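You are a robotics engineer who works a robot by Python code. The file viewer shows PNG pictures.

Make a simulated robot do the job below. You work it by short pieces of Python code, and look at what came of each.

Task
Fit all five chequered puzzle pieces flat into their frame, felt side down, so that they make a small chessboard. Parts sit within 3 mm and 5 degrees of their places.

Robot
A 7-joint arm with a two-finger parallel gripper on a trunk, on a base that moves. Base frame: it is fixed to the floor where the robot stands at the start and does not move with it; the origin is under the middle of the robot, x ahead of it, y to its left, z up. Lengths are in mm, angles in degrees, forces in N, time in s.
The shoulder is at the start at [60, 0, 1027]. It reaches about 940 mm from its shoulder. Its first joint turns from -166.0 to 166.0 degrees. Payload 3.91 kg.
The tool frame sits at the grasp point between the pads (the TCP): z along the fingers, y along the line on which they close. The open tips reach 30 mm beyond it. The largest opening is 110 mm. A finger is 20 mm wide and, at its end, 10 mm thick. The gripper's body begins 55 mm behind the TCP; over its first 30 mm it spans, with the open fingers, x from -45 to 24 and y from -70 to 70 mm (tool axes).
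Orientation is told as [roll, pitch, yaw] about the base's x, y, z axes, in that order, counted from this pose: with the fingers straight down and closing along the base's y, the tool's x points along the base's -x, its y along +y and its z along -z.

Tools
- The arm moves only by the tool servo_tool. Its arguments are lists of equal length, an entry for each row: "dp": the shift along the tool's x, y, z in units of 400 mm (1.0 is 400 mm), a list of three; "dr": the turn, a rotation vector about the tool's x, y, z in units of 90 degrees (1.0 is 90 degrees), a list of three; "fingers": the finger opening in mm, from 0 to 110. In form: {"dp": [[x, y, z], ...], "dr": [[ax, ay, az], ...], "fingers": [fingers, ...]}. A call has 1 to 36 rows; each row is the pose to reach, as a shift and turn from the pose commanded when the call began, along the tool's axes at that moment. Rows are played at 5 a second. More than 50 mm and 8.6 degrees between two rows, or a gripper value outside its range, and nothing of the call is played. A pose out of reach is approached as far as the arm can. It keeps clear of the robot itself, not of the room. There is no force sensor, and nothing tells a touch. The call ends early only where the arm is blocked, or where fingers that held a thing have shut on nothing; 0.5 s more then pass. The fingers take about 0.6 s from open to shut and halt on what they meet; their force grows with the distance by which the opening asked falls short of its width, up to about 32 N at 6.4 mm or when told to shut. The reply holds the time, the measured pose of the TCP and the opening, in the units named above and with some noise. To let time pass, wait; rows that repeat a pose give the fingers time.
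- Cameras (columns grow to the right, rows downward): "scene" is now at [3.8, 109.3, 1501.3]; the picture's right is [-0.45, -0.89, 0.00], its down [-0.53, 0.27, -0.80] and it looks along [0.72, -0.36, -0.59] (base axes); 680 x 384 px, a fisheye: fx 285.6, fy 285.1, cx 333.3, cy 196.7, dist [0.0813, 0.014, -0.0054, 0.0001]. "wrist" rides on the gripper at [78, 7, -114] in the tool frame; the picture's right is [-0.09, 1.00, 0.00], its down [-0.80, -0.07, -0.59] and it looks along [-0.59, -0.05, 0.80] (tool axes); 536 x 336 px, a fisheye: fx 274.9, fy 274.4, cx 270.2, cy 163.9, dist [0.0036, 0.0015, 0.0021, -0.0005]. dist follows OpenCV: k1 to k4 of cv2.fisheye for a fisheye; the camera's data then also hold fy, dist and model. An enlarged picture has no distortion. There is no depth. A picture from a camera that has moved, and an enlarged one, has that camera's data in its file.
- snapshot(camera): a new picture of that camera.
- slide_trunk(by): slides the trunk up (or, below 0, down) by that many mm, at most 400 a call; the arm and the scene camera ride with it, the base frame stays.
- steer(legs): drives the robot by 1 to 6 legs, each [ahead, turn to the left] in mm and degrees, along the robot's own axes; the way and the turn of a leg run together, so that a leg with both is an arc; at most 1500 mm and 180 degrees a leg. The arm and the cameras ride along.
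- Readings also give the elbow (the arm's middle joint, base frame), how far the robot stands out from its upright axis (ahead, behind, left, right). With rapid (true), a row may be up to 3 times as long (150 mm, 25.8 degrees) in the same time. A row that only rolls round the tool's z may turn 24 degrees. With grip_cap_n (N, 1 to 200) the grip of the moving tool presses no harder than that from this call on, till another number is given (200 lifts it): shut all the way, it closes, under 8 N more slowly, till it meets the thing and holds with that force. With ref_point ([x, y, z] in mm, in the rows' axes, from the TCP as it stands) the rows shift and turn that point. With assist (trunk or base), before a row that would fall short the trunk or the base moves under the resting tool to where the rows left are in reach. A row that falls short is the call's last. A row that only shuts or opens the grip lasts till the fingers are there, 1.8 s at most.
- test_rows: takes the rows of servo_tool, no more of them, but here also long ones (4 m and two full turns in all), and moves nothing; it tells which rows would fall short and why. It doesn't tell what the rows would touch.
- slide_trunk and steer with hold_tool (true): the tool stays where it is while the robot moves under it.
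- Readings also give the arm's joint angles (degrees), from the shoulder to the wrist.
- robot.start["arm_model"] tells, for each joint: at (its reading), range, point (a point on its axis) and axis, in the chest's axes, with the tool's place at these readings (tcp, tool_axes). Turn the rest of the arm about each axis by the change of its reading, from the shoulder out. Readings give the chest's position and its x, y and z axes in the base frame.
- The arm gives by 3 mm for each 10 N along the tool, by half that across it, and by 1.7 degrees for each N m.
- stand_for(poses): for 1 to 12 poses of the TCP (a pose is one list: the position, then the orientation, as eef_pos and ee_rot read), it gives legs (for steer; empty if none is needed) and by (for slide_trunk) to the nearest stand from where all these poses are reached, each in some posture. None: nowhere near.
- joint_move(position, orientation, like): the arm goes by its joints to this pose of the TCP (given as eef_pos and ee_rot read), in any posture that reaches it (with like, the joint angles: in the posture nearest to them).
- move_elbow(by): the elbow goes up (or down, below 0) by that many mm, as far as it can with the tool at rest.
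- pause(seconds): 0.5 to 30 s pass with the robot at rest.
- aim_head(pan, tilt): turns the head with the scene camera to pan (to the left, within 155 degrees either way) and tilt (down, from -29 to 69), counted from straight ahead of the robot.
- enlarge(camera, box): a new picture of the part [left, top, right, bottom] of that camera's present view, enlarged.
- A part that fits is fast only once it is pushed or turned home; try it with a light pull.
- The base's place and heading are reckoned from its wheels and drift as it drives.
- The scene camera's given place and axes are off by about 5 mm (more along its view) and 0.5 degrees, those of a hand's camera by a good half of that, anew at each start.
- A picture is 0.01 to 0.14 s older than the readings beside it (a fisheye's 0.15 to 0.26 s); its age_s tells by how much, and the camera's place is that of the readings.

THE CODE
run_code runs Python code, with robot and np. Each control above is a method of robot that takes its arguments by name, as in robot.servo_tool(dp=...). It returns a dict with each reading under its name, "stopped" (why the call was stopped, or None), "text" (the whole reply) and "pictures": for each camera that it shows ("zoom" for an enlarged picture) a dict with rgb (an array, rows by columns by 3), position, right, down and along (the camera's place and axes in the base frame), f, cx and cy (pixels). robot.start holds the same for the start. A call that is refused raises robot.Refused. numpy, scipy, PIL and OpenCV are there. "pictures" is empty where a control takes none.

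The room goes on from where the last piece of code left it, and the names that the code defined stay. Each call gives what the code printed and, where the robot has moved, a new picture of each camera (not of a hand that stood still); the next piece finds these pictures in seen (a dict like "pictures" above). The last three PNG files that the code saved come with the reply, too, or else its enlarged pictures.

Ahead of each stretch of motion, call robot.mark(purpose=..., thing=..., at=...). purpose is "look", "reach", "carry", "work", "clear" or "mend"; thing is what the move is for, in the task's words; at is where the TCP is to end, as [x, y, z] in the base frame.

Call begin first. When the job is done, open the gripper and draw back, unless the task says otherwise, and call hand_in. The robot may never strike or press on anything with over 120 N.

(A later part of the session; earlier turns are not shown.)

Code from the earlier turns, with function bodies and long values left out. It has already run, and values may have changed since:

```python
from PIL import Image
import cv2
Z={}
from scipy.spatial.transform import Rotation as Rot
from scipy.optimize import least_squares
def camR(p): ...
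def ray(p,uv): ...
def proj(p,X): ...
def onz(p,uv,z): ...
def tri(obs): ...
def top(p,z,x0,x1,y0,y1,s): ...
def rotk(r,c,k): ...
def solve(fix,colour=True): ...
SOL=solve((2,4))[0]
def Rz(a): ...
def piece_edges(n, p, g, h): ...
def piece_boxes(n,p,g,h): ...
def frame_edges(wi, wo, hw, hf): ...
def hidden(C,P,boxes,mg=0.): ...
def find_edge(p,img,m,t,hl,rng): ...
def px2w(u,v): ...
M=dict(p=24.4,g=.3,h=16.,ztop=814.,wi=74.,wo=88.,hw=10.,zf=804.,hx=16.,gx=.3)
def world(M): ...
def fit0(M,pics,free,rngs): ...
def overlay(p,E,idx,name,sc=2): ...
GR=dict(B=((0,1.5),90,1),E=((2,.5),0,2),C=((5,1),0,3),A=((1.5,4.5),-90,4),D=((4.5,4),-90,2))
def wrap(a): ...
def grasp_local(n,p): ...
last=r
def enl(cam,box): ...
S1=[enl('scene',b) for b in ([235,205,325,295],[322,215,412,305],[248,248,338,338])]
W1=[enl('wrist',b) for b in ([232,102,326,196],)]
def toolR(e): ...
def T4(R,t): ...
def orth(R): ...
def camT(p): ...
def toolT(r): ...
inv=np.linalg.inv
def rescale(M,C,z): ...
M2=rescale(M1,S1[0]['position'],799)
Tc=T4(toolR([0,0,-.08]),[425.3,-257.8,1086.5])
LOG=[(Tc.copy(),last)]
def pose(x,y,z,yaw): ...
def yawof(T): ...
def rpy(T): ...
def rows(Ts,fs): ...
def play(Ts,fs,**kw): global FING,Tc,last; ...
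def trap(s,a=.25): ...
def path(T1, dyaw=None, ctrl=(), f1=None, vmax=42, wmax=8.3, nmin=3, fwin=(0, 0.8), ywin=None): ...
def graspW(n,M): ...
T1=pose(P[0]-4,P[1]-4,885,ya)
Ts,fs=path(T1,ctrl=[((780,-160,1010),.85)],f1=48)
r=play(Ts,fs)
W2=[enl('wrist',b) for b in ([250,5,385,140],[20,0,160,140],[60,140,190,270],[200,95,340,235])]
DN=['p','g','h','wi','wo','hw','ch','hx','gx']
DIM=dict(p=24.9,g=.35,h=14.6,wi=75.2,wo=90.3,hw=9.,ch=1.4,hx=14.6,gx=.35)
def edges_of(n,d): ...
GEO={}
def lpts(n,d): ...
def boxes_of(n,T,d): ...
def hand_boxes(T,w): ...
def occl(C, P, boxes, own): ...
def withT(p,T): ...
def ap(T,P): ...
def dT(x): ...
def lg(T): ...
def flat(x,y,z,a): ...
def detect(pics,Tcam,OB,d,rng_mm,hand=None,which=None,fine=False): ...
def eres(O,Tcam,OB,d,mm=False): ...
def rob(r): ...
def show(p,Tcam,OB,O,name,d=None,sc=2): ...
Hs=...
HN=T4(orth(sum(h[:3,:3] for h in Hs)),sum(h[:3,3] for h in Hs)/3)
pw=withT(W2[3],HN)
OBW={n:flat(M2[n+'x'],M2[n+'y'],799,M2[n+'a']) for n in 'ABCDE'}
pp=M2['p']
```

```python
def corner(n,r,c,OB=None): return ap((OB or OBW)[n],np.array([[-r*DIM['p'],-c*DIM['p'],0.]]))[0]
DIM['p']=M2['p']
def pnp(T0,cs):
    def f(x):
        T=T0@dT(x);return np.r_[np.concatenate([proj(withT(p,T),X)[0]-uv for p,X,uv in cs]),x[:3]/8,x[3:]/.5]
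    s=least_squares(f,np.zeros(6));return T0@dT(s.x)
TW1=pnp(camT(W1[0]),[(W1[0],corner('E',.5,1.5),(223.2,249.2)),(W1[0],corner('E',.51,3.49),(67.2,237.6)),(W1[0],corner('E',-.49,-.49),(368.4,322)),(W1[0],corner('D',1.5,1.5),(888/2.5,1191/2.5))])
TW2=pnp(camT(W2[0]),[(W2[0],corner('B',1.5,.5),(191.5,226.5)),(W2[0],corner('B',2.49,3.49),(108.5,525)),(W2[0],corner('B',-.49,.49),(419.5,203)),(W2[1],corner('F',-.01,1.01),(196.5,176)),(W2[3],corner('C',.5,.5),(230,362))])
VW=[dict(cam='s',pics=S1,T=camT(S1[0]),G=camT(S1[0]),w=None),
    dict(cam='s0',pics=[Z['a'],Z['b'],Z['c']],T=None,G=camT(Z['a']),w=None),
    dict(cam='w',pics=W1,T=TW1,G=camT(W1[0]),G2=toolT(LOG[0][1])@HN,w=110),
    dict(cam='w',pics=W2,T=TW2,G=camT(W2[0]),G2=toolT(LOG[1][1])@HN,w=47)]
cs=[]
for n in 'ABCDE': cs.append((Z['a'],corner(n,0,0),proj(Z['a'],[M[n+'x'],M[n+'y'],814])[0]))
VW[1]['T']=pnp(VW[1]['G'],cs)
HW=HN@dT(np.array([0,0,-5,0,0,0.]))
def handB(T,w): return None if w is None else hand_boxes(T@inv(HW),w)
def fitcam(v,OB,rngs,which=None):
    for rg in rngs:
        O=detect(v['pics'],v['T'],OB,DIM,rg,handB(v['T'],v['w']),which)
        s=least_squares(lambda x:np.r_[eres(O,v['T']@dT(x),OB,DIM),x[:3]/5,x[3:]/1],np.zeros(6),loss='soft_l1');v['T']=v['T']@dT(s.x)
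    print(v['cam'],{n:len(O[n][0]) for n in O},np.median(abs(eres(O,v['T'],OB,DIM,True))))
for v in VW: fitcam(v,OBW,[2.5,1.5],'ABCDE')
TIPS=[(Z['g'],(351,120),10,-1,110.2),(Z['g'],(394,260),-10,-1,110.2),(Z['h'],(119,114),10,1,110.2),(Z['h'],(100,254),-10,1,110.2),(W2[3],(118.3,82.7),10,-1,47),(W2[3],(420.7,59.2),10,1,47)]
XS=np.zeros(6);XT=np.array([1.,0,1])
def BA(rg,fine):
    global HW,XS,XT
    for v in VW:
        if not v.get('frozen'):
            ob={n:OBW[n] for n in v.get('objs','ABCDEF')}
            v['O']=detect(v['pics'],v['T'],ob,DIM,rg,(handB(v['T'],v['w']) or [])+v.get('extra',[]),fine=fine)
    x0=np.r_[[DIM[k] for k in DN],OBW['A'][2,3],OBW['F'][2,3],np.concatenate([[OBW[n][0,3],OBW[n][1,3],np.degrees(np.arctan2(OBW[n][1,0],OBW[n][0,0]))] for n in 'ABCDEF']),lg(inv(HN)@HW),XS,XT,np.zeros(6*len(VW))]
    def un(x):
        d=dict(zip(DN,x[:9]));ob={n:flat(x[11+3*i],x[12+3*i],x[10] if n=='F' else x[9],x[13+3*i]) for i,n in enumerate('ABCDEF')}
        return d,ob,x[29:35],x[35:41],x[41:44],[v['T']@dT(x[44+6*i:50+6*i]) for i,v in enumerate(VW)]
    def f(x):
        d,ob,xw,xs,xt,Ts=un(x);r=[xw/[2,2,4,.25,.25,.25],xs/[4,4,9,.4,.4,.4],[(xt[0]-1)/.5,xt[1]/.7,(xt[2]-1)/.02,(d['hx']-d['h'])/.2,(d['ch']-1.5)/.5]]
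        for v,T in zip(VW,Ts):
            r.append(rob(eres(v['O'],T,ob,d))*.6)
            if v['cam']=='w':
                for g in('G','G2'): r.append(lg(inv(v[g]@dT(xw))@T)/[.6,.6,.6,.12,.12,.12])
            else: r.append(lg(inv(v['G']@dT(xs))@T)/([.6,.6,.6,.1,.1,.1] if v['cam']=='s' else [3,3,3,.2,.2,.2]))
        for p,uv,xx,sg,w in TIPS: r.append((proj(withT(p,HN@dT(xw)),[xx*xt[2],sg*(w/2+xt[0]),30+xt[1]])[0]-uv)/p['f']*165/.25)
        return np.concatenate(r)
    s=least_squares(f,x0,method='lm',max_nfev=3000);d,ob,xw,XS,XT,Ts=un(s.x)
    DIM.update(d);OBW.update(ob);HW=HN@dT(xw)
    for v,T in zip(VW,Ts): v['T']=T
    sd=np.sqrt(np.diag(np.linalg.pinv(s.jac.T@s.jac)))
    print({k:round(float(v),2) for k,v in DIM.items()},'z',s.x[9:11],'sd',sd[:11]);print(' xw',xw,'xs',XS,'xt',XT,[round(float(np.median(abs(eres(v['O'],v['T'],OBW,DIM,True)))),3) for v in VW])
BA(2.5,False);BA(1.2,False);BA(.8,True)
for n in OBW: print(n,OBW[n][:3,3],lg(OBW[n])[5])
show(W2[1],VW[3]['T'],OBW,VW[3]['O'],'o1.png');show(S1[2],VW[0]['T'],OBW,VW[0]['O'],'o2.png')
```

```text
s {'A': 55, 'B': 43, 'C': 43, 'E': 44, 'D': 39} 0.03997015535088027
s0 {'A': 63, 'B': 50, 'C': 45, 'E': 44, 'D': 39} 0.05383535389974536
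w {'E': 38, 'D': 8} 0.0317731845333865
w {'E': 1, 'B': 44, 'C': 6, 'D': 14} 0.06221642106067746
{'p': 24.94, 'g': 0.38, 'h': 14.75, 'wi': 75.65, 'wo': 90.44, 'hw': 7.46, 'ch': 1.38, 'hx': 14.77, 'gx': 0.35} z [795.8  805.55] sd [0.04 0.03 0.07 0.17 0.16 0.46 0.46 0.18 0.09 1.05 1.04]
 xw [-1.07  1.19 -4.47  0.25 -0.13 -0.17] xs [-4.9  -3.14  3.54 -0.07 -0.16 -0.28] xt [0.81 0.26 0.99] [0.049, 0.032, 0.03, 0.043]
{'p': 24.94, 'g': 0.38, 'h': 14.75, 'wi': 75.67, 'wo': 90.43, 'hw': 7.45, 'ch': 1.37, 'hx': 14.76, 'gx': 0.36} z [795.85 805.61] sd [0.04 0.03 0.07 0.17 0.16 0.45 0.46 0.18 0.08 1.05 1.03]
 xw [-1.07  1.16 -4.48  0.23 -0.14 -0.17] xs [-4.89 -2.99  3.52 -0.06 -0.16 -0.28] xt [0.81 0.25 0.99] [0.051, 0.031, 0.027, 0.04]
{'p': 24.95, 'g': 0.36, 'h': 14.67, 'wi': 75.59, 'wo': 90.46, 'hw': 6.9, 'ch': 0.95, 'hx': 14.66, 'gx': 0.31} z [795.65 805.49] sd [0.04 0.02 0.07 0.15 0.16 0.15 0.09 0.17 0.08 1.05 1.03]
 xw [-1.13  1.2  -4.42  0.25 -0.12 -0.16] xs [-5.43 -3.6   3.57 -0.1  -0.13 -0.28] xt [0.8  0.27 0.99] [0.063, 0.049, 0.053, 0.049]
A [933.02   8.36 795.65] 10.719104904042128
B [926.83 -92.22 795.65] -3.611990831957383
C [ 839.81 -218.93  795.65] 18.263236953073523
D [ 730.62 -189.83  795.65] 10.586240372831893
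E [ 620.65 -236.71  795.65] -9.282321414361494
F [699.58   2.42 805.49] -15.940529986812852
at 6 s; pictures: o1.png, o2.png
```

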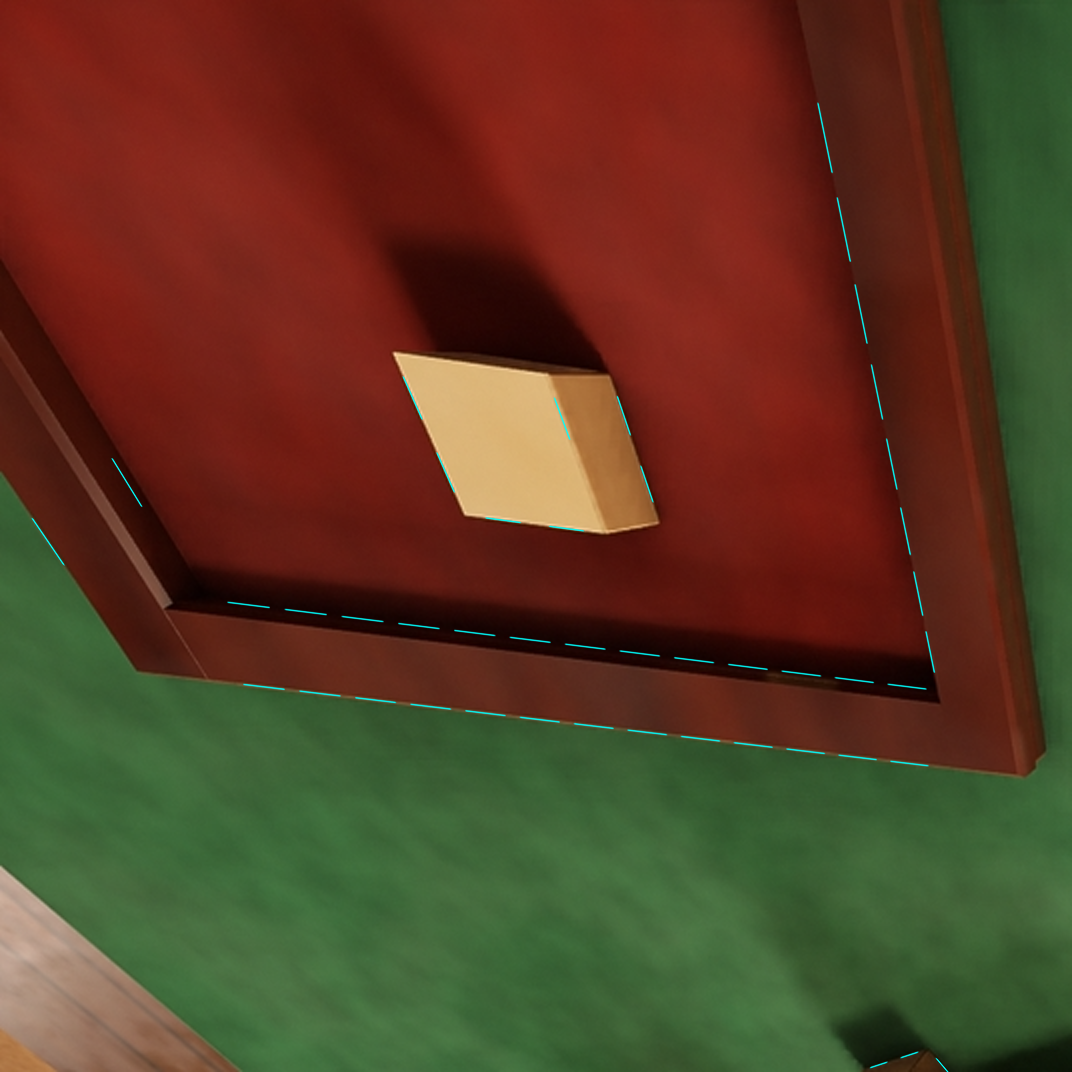

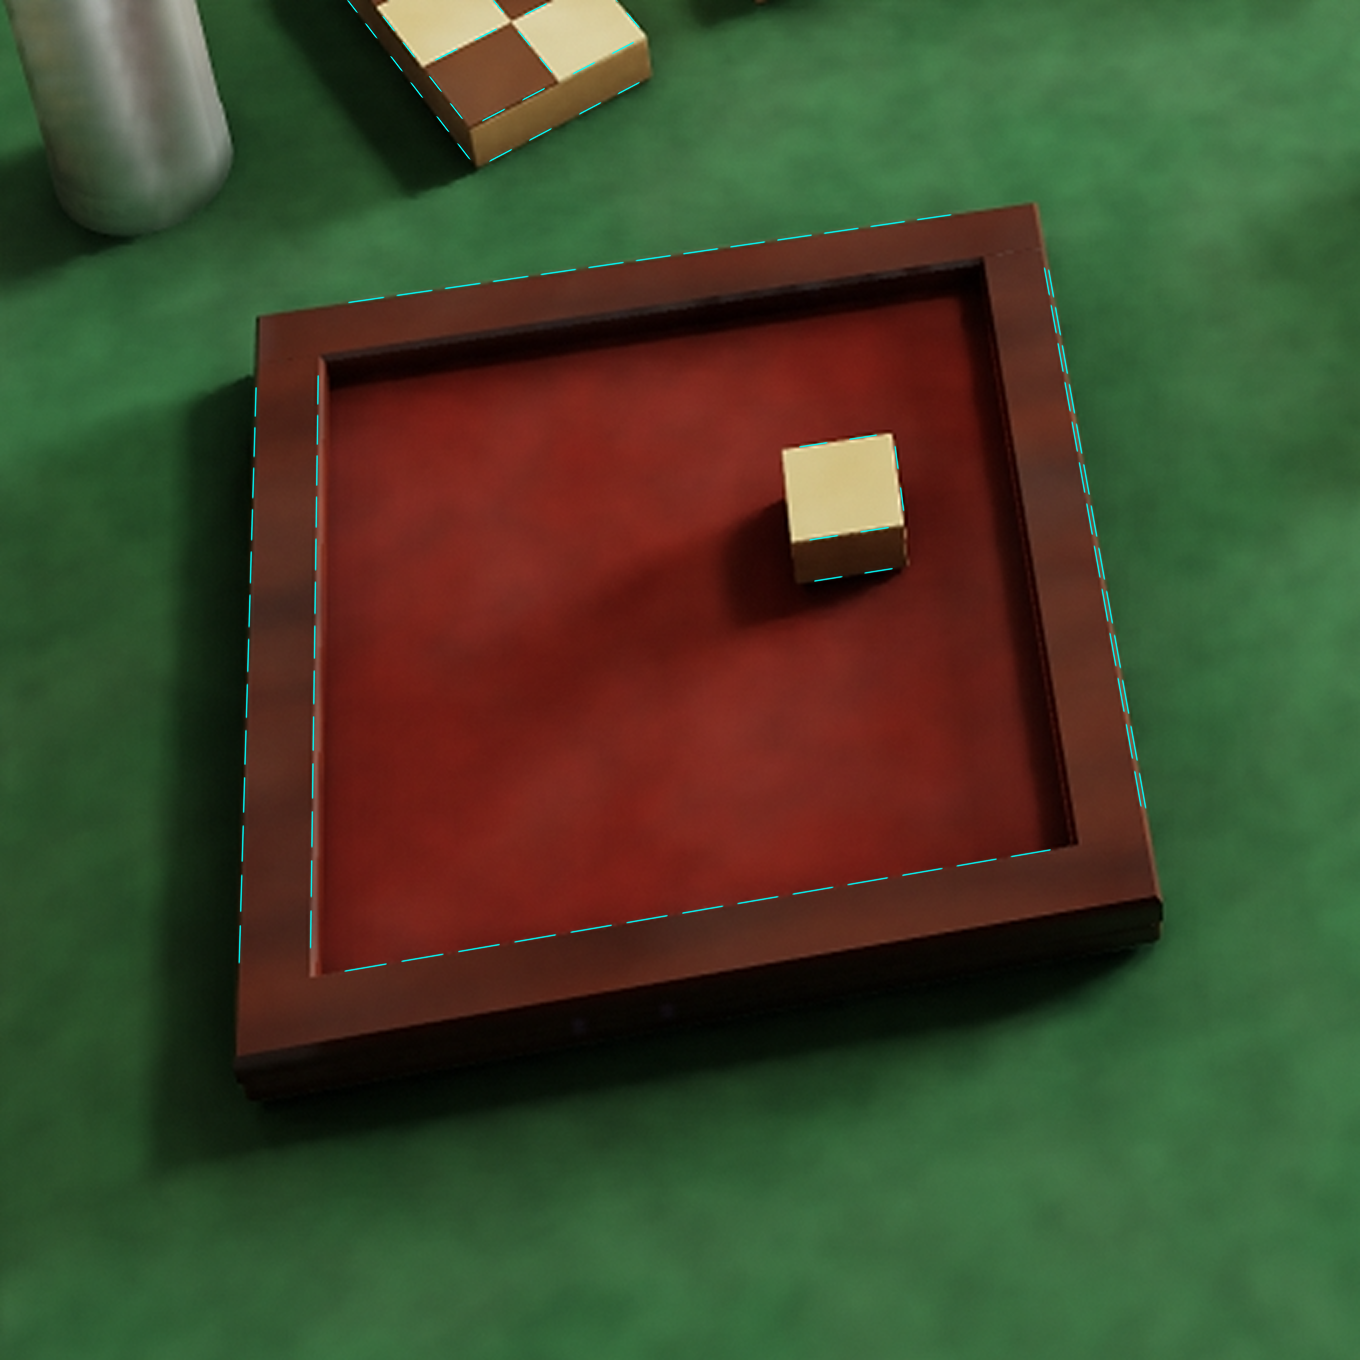

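```python
DIM['ch']=1.9;DIM['hw']=8.;BA(.7,True);BA(.6,True)
def aof(T): return np.degrees(np.arctan2(T[1,0],T[0,0]))
def graspT(n,depth):
    l,ya=grasp_local(n,DIM['p']);P=ap(OBW[n],l[None])[0]
    return pose(P[0],P[1],P[2]+30-depth,ya+aof(OBW[n]))
def cmd_for(Tdes,Tcur):
    # command that shifts and turns the (upright) tool by the measured difference
    return pose(*(Tc[:3,3]+Tdes[:3,3]-Tcur[:3,3]),yawof(Tc)+wrap(yawof(Tdes)-yawof(Tcur)))
cur=VW[3]['T']@inv(HW);print('cur',cur[:3,3],rpy(cur))
T1=cmd_for(graspT('B',6.2),cur);print(T1[:3,3],rpy(T1))
Ts,fs=path(T1,ctrl=[(T1[:3,3]+[0,0,30],1)],vmax=25)
robot.mark(purpose='reach',thing='U-shaped chequered puzzle piece',at=T1[:3,3].tolist())
r=play(Ts,fs)
TILES=[[130,0,270,140],[270,0,410,140],[130,70,270,210],[270,70,410,210]]
def wview(tiles=TILES):
    ps=[enl('wrist',b) for b in tiles];G=camT(ps[0])
    return dict(cam='w',pics=ps,G=G,G2=toolT(last)@HN,T=G@inv(HN)@HW,w=last['grip_width'],Tc=Tc.copy())
v=wview(TILES+[[0,0,140,140]]);fitcam(v,OBW,[3,1.5,.8]);VW.append(v)
BA(.6,True)
cur=v['T']@inv(HW);print('cur',cur[:3,3],rpy(cur),'want',graspT('B',6.2)[:3,3],rpy(graspT('B',6.2)))
show(v['pics'][3],v['T'],OBW,v['O'],'o1.png')
```

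```text
{'p': 24.94, 'g': 0.36, 'h': 14.67, 'wi': 75.67, 'wo': 90.43, 'hw': 7.18, 'ch': 1.14, 'hx': 14.67, 'gx': 0.32} z [795.69 805.47] sd [0.04 0.02 0.07 0.16 0.16 0.19 0.13 0.17 0.08 1.05 1.03]
 xw [-1.12  1.2  -4.45  0.25 -0.12 -0.16] xs [-5.28 -2.99  3.56 -0.07 -0.14 -0.28] xt [0.8  0.26 0.99] [0.062, 0.045, 0.053, 0.047]
{'p': 24.95, 'g': 0.36, 'h': 14.66, 'wi': 75.61, 'wo': 90.44, 'hw': 6.77, 'ch': 0.82, 'hx': 14.65, 'gx': 0.3} z [795.6  805.45] sd [0.04 0.02 0.07 0.15 0.16 0.14 0.1  0.17 0.07 1.05 1.03]
 xw [-1.14  1.22 -4.41  0.26 -0.12 -0.16] xs [-5.61 -3.48  3.57 -0.1  -0.12 -0.28] xt [0.8  0.27 0.99] [0.064, 0.043, 0.053, 0.049]
cur [ 860.65 -132.77  884.83] [ -0.13   0.13 -94.08]
[ 876.12 -127.47  819.57] [  0.     0.   -93.68]
t 7.5 stopped None cmd [ 876.12 -127.47  819.57] [  0.     0.   -93.68] meas [877.3, -128.0, 819.8] [-0.2, 0.0, -93.4] grip 47.0 q [1.8, 57.1, -17.5, 72.0, 18.3, 53.7, 70.9] chest [194.0, -1.2, 1026.9]
w {'F': 33, 'A': 12, 'B': 49} 0.07027412912644793
{'p': 25.0, 'g': 0.38, 'h': 14.73, 'wi': 75.99, 'wo': 90.32, 'hw': 6.7, 'ch': 0.3, 'hx': 14.75, 'gx': 0.35} z [794.81 804.84] sd [0.04 0.02 0.06 0.13 0.14 0.12 0.08 0.15 0.07 0.97 0.97]
 xw [-1.04  1.52 -4.66  0.35 -0.15 -0.13] xs [-6.2  -1.61  3.07 -0.   -0.06 -0.27] xt [0.87 0.25 0.99] [0.074, 0.05, 0.053, 0.065, 0.034]
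cur [ 876.62 -127.05  819.31] [ -0.23   0.05 -93.53] want [ 875.26 -127.03  818.61] [  0.     0.   -93.69]
at 8 s; pictures: scene, wrist, o1.png
```

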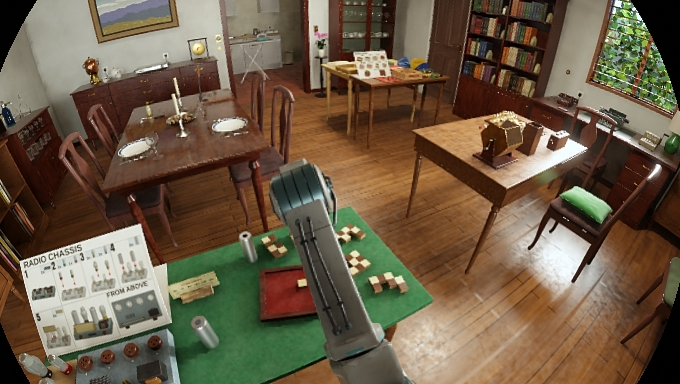

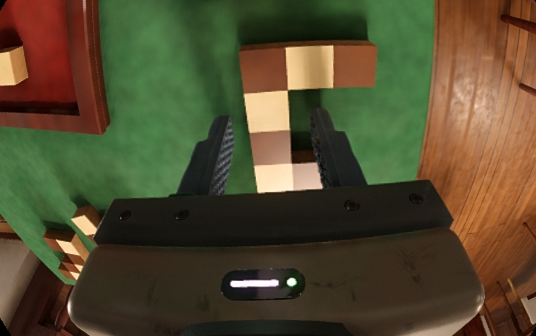

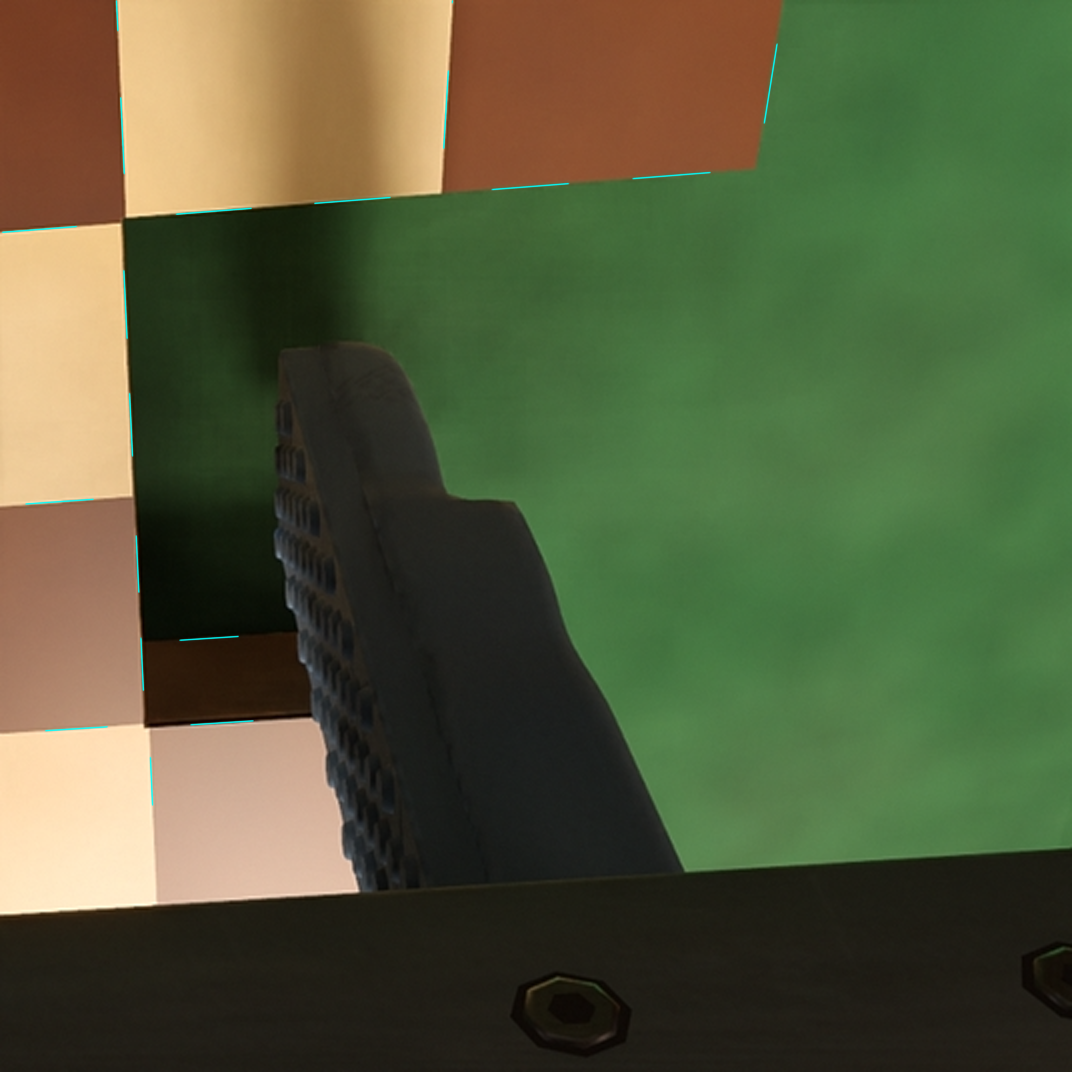

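```python
pa=enl('wrist',[55,80,125,150]);pb=enl('scene',[252,258,300,306]);
def lift(p,name,g=.55,sc=2): Image.fromarray(cv2.resize((255*(p['rgb']/255.)**g).astype(np.uint8),None,fx=sc,fy=sc,interpolation=cv2.INTER_CUBIC)).save(name)
lift(pa,'a.png');lift(pb,'b.png')
Image.fromarray(cv2.resize((255*(W2[1]['rgb'][200:360,0:160]/255.)**.55).astype(np.uint8),None,fx=6,fy=6,interpolation=cv2.INTER_CUBIC)).save('c.png')
```

```text
at 8 s; pictures: a.png, b.png, c.png
```

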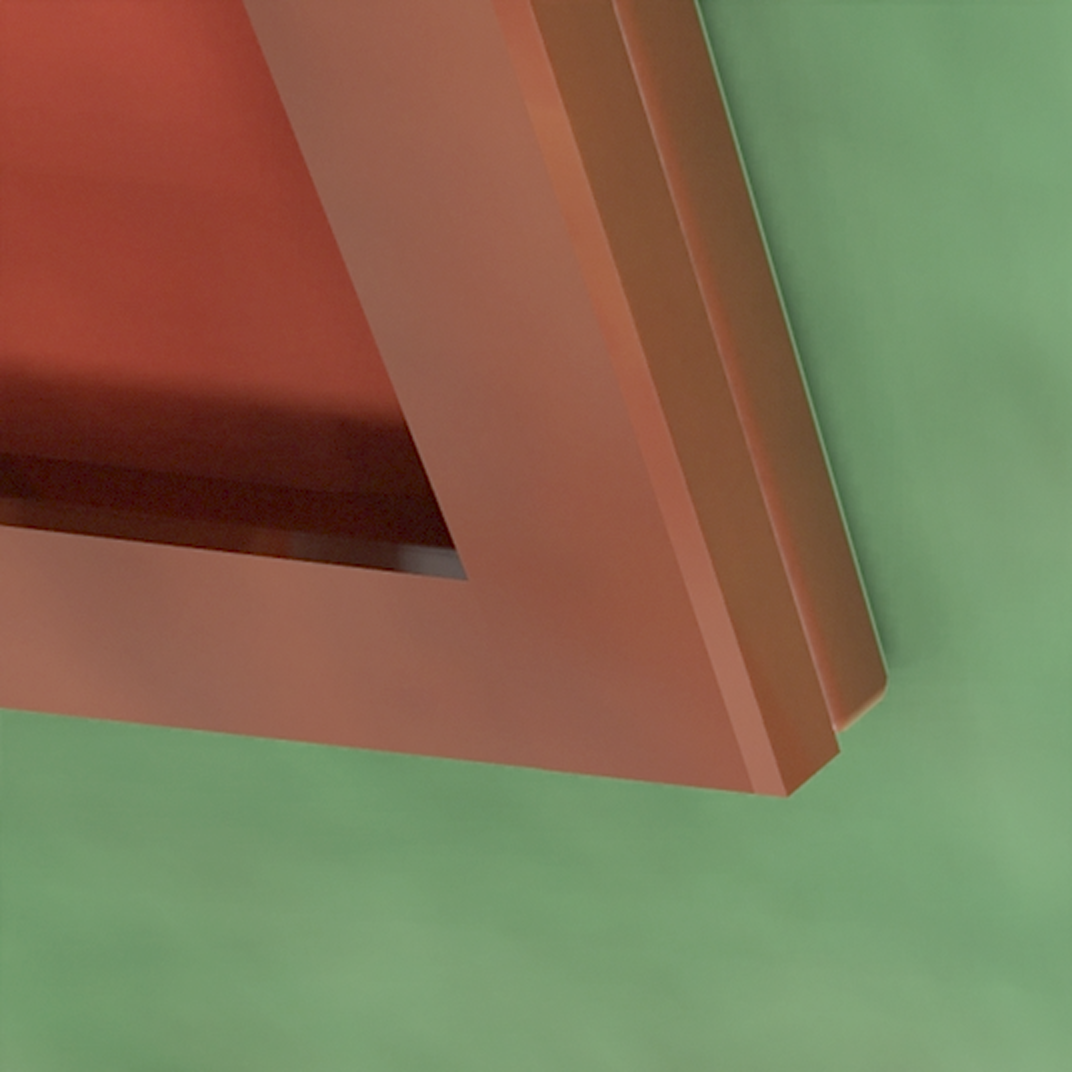

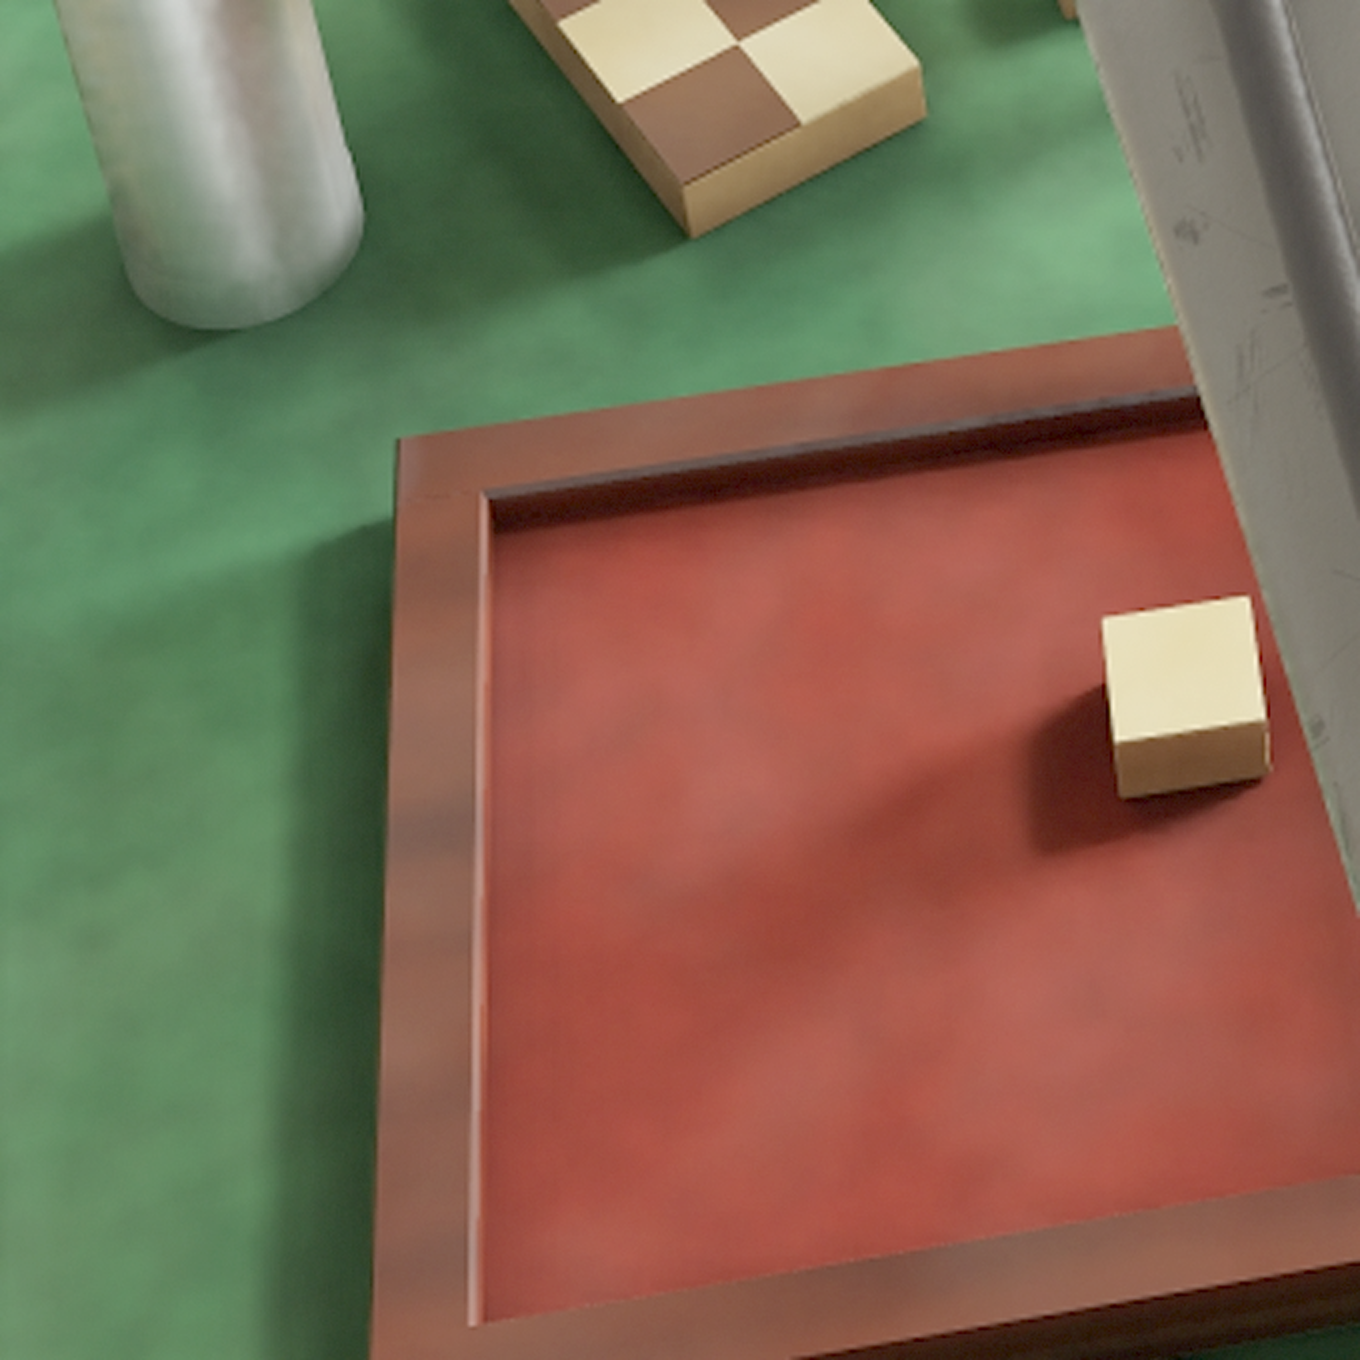

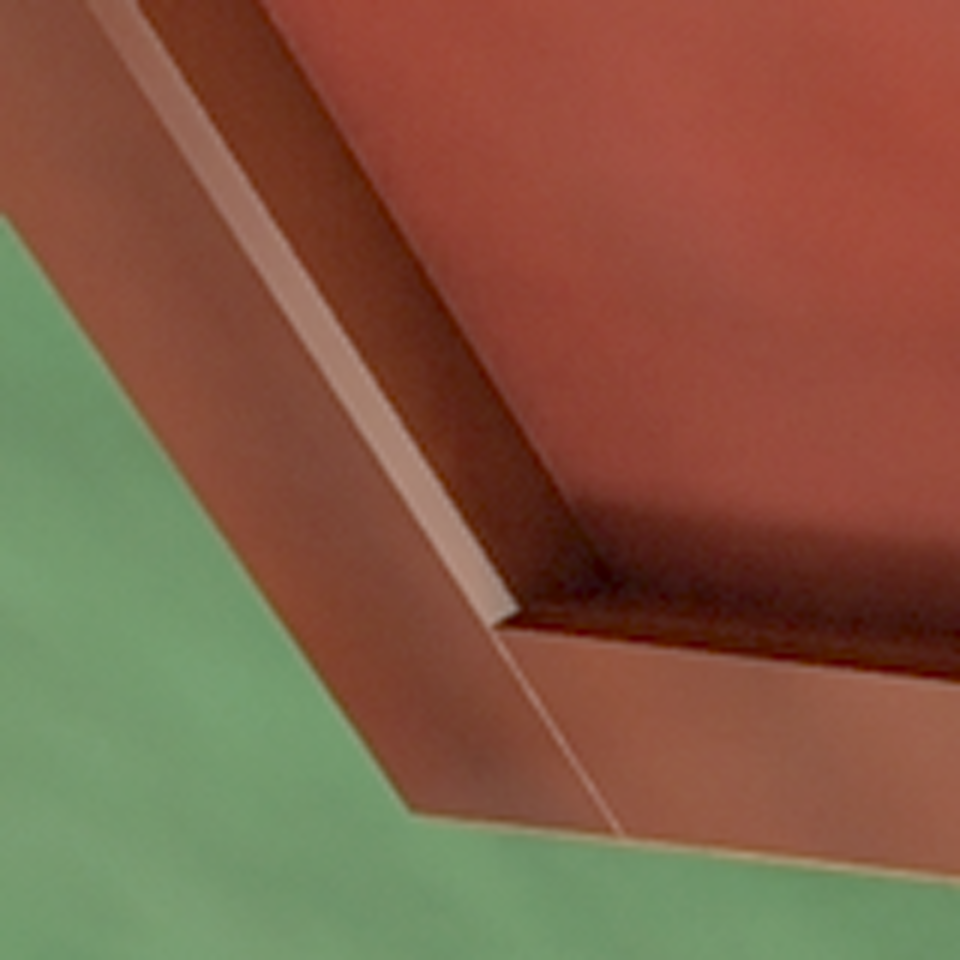

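```python
def lray(p,T,uv):
    Ti=inv(OBW['F'])@T;return Ti[:3,3],ray(withT(p,Ti),uv)[0]
a2=lambda u,v:((u+.5)/2-.5,(v+.5)/2-.5);c6=lambda u,v:((u+.5)/6-.5,(v+.5)/6-.5+200)
A_=lambda u,v:lray(pa,VW[4]['T'],a2(u,v));C_=lambda u,v:lray(W2[1],VW[3]['T'],c6(u,v));B_=lambda u,v:lray(pb,VW[0]['T'],a2(u,v))
L=[(A_(467,579),0,1,'i1'),(A_(467,579),1,-1,'i1'),(A_(0,525),1,-1,'i1'),(A_(243,0),0,1,'i1'),(A_(455,548),1,-1,'i2'),(A_(0,497),1,-1,'i2'),(A_(754,793),0,1,'o1'),(A_(787,796),0,1,'o2'),(A_(528,0),0,1,'o2'),(A_(787,796),1,-1,'o2'),(A_(840,750),0,1,'ob'),(A_(840,750),1,-1,'ob'),
(C_(492,627),0,-1,'i1'),(C_(492,627),1,-1,'i1'),(C_(520,609),0,-1,'i2'),(C_(520,609),1,-1,'i2'),(C_(258,0),0,-1,'fb'),(C_(570,505),0,-1,'fb'),(C_(88,0),0,-1,'i1'),(C_(137,0),0,-1,'i2'),(C_(0,214),0,-1,'o1'),
(B_(481,492),0,1,'i1'),(B_(481,492),1,1,'i1'),(B_(468,1326),0,-1,'i1'),(B_(468,1326),1,1,'i1'),(B_(495,531),1,1,'fb'),(B_(495,531),0,1,'fb')]
def f(x):
    wi,wo,zw,ch,cv,zf,zb,ox,oy=x;r=[]
    for (c,d),ax,sg,k in L:
        w,z=dict(i1=(wi+ch,zw),i2=(wi,zw-cv),o1=(wo-ch,zw),o2=(wo,zw-cv),fb=(wi,zf),ob=(wo,zb))[k]
        r.append((c+d*(z-c[2])/d[2])[ax]-sg*w-(ox,oy)[ax])
    return np.r_[r,ox,oy]
s=least_squares(f,[75.5,90.5,-7,1.5,1.5,-15,-15,0,0]);print(s.x);print(s.fun)
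```

```text
[ 75.11  91.17  -8.43   1.12   1.5  -16.42 -16.6   -0.37  -0.24]
[ 0.1  -0.04 -0.15  0.19  0.15 -0.1   0.08  0.04 -0.07  0.09 -0.04  0.05  0.31 -0.13 -0.01 -0.3  -0.46 -0.17  0.06  0.04 -0.13  0.12 -0.04  0.49  0.38 -0.15
 -0.91 -0.37 -0.24]
at 8 s; pictures: none, as the robot has not moved
```

```python
T1=cmd_for(graspT('B',6.4),cur)
robot.mark(purpose='reach',thing='U-shaped chequered puzzle piece',at=T1[:3,3].tolist())
r=play([T1,T1],[34,0],grip_cap_n=22)
def fitobj(v,n,Tn,rngs,others={},d=None):
    # pose of one piece in the camera's frame
    d=d or DIM
    for rg in rngs:
        ob={**others,n:Tn};O=detect(v['pics'],np.eye(4),ob,d,rg,hand_boxes(inv(HW),v['w']),[n],fine=rg<.9)
        s=least_squares(lambda x:np.r_[eres(O,np.eye(4),{n:Tn@dT(x)},d),x[:3]/5,x[3:]/3],np.zeros(6),loss='soft_l1');Tn=Tn@dT(s.x)
    print(n,len(O[n][0]),'res',round(float(np.median(abs(eres(O,np.eye(4),{n:Tn},d,True)))),3))
    return Tn,O
v=wview()
HB,O=fitobj(v,'B',inv(v['T'])@OBW['B'],[3,1.5,.7,.5])
def inhand(n,H):
    T=HW@H;l,ya=grasp_local(n,DIM['p']);print('grasp point in tool',ap(T,l[None])[0],'rot',lg(T@T4(toolR([0,0,ya]),l))[3:])
inhand('B',HB)
show(v['pics'][3],np.eye(4),{'B':HB},O,'o1.png')
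```

```text
t 9.1 stopped None cmd [ 874.75 -127.45  818.68] [  0.     0.   -93.84] meas [874.7, -125.9, 818.6] [-0.2, 0.1, -93.8] grip 23.7 q [1.7, 56.7, -17.5, 72.8, 18.4, 53.4, 71.1] chest [194.0, -1.1, 1026.9]
B 46 res 0.025
grasp point in tool [-0.32 -0.03 23.35] rot [0.09 0.02 0.11]
at 9 s; pictures: scene, wrist, o1.png
```

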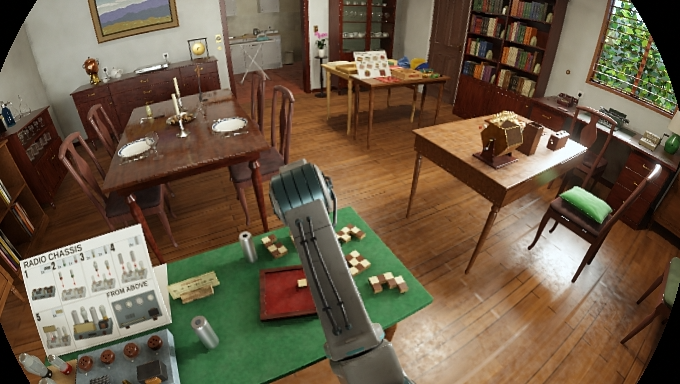

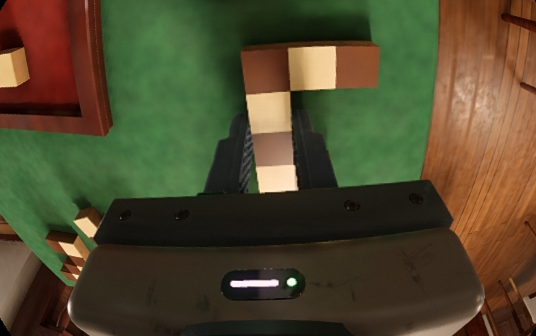

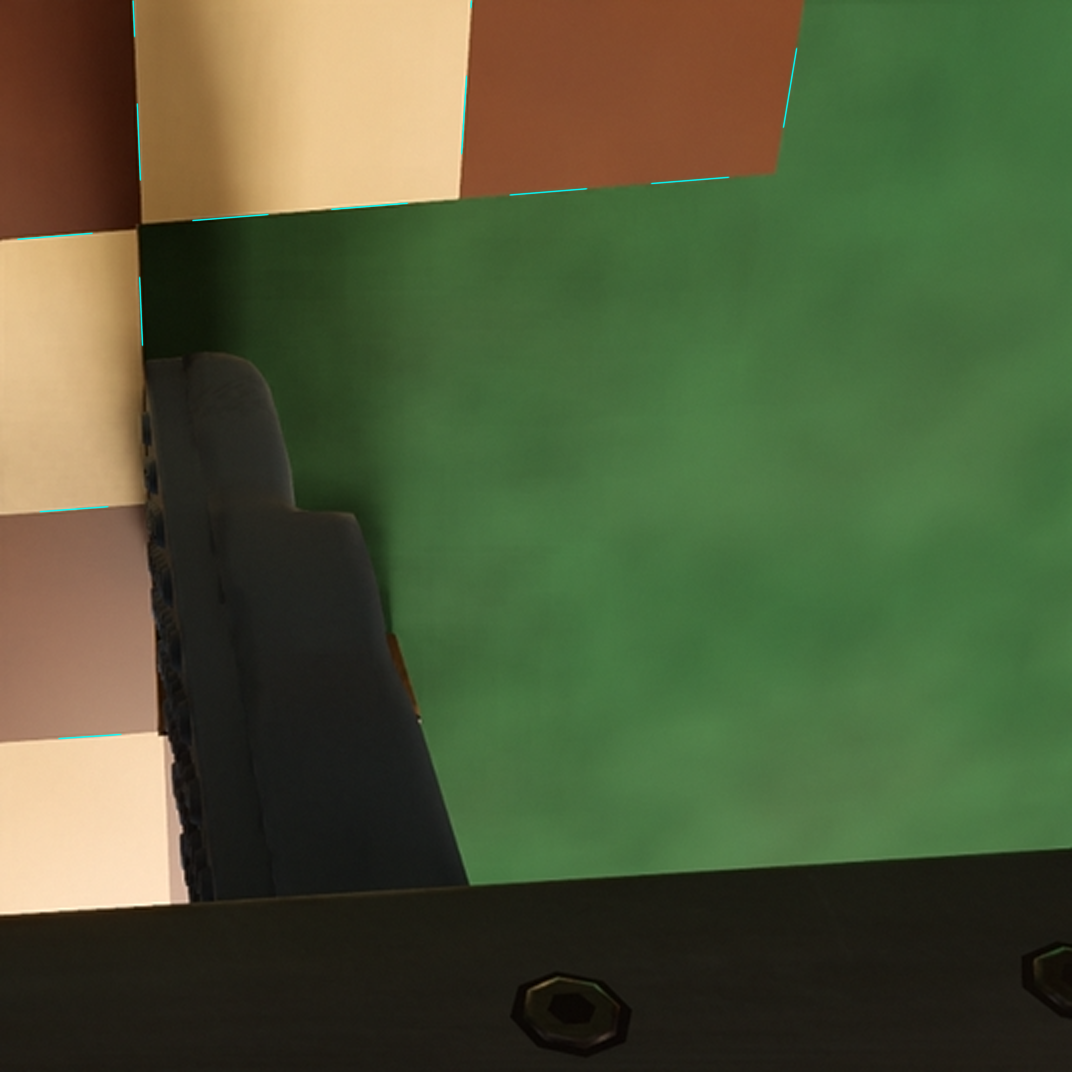

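```python
DIM['p']=25.
def slot(n,dx=0,dy=0,dz=0,da=0):
    k,dr,dc,_=SOL[n];(r,c),_,_=GR[n];g=np.array([(2.5-r)*25,(2.5-c)*25,0])
    return flat(*(g+[dx,dy,dz]),da)@flat(*(-g),0)@flat((2.5-dr)*25,(2.5-dc)*25,0,90*k)
def carry(T1,dyaw,up=45,f1=None,vmax=40):
    a=Tc[:3,3];b=T1[:3,3];zt=max(a[2],b[2])
    return path(T1,dyaw,ctrl=[(np.r_[a[:2],zt+up*.3],0),(np.r_[a[:2],zt+up],0),(np.r_[b[:2],zt+up],1)],f1=f1,vmax=vmax)
Td=OBW['F']@slot('B',dz=19)@inv(HW@HB);print(Td[:3,3],rpy(Td))
T1=pose(*Td[:3,3],yawof(Td));dy=(yawof(T1)-yawof(Tc))%360
Ts,fs=carry(T1,dy)
for T in Ts: print(T[:3,3],round(yawof(T),1))
t=robot.test_rows(**rows(Ts,fs));print(t['text'])
if 'every row' in t['text']:
    robot.mark(purpose='carry',thing='U-shaped chequered puzzle piece',at=T1[:3,3].tolist())
    r=play(Ts,fs)
```

```text
[766.51   8.88 847.18] [ 0.09 -0.02 74.14]
[ 874.73 -127.42  825.25] -93.8
[ 873.27 -125.59  843.18] -91.5
[ 868.94 -120.13  856.07] -84.8
[ 863.68 -113.51  863.64] -76.7
[ 858.41 -106.87  868.49] -68.5
[ 853.15 -100.24  871.93] -60.3
[847.88 -93.61 874.49] -52.1
[842.61 -86.97 876.4 ] -44.0
[837.34 -80.33 877.81] -35.8
[832.07 -73.7  878.79] -27.6
[826.81 -67.06 879.41] -19.4
[821.54 -60.43 879.69] -11.3
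[816.27 -53.79 879.66] -3.1
[811.   -47.16 879.31] 5.1
[805.73 -40.52 878.65] 13.3
[800.46 -33.89 877.66] 21.5
[795.2  -27.25 876.29] 29.6
[789.93 -20.61 874.48] 37.8
[784.66 -13.98 872.13] 46.0
[779.39  -7.34 869.02] 54.2
[774.12  -0.71 864.68] 62.3
[769.74   4.81 859.06] 69.1
[767.12   8.11 852.55] 73.2
[766.51   8.88 847.18] 74.1
every row is in reach
t 14.3 stopped None cmd [766.51   8.88 847.18] [ 0.    0.   74.14] meas [765.9, 10.6, 847.6] [0.0, 0.0, 74.0] grip 23.7 q [13.9, 39.8, 20.1, 103.4, -20.0, 40.5, -56.6] chest [193.9, -1.0, 1026.9]
at 14 s; pictures: scene, wrist
```

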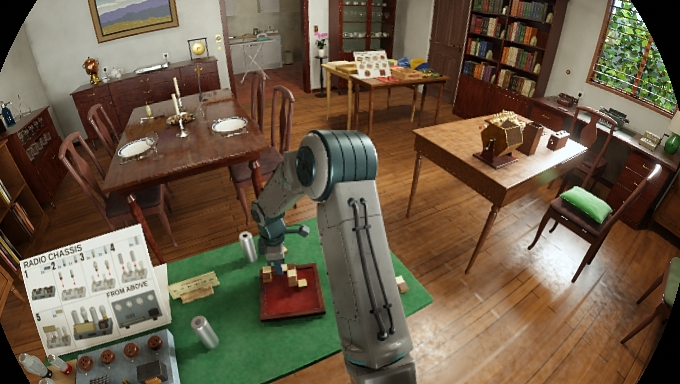

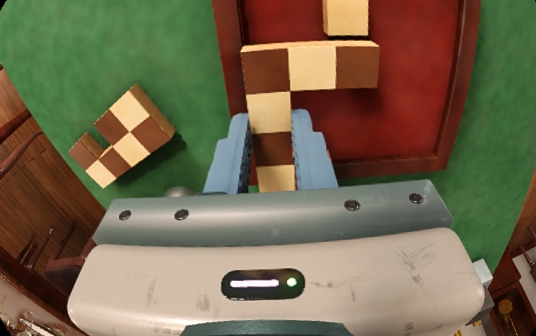

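```python
FT=TILES+[[360,0,490,130],[350,70,490,210],[60,70,200,210]]
v5=wview(FT)
HB,O=fitobj(v5,'B',HB,[2,.7,.5]);inhand('B',HB)
ob={n:OBW[n] for n in 'ACDEF'};ob['B']=v5['T']@HB
for rg in (3,1.5,.8):
    ob['B']=v5['T']@HB;fitcam(v5,ob,[rg],'AF')
O=detect(v5['pics'],v5['T'],ob,DIM,.8,handB(v5['T'],v5['w']),fine=True)
S2=[enl('scene',[248,245,332,329])]
lift(v5['pics'][0],'a.png');lift(v5['pics'][5],'b.png');lift(S2[0],'c.png',g=.7)
```

```text
B 56 res 0.026
grasp point in tool [-0.3  -0.05 23.33] rot [0.15 0.01 0.11]
w {'F': 35, 'A': 55} 0.04261566086848467
w {'F': 35, 'A': 55} 0.044140332208138865
w {'F': 35, 'A': 55} 0.04368324995487179
at 14 s; pictures: a.png, b.png, c.png
```

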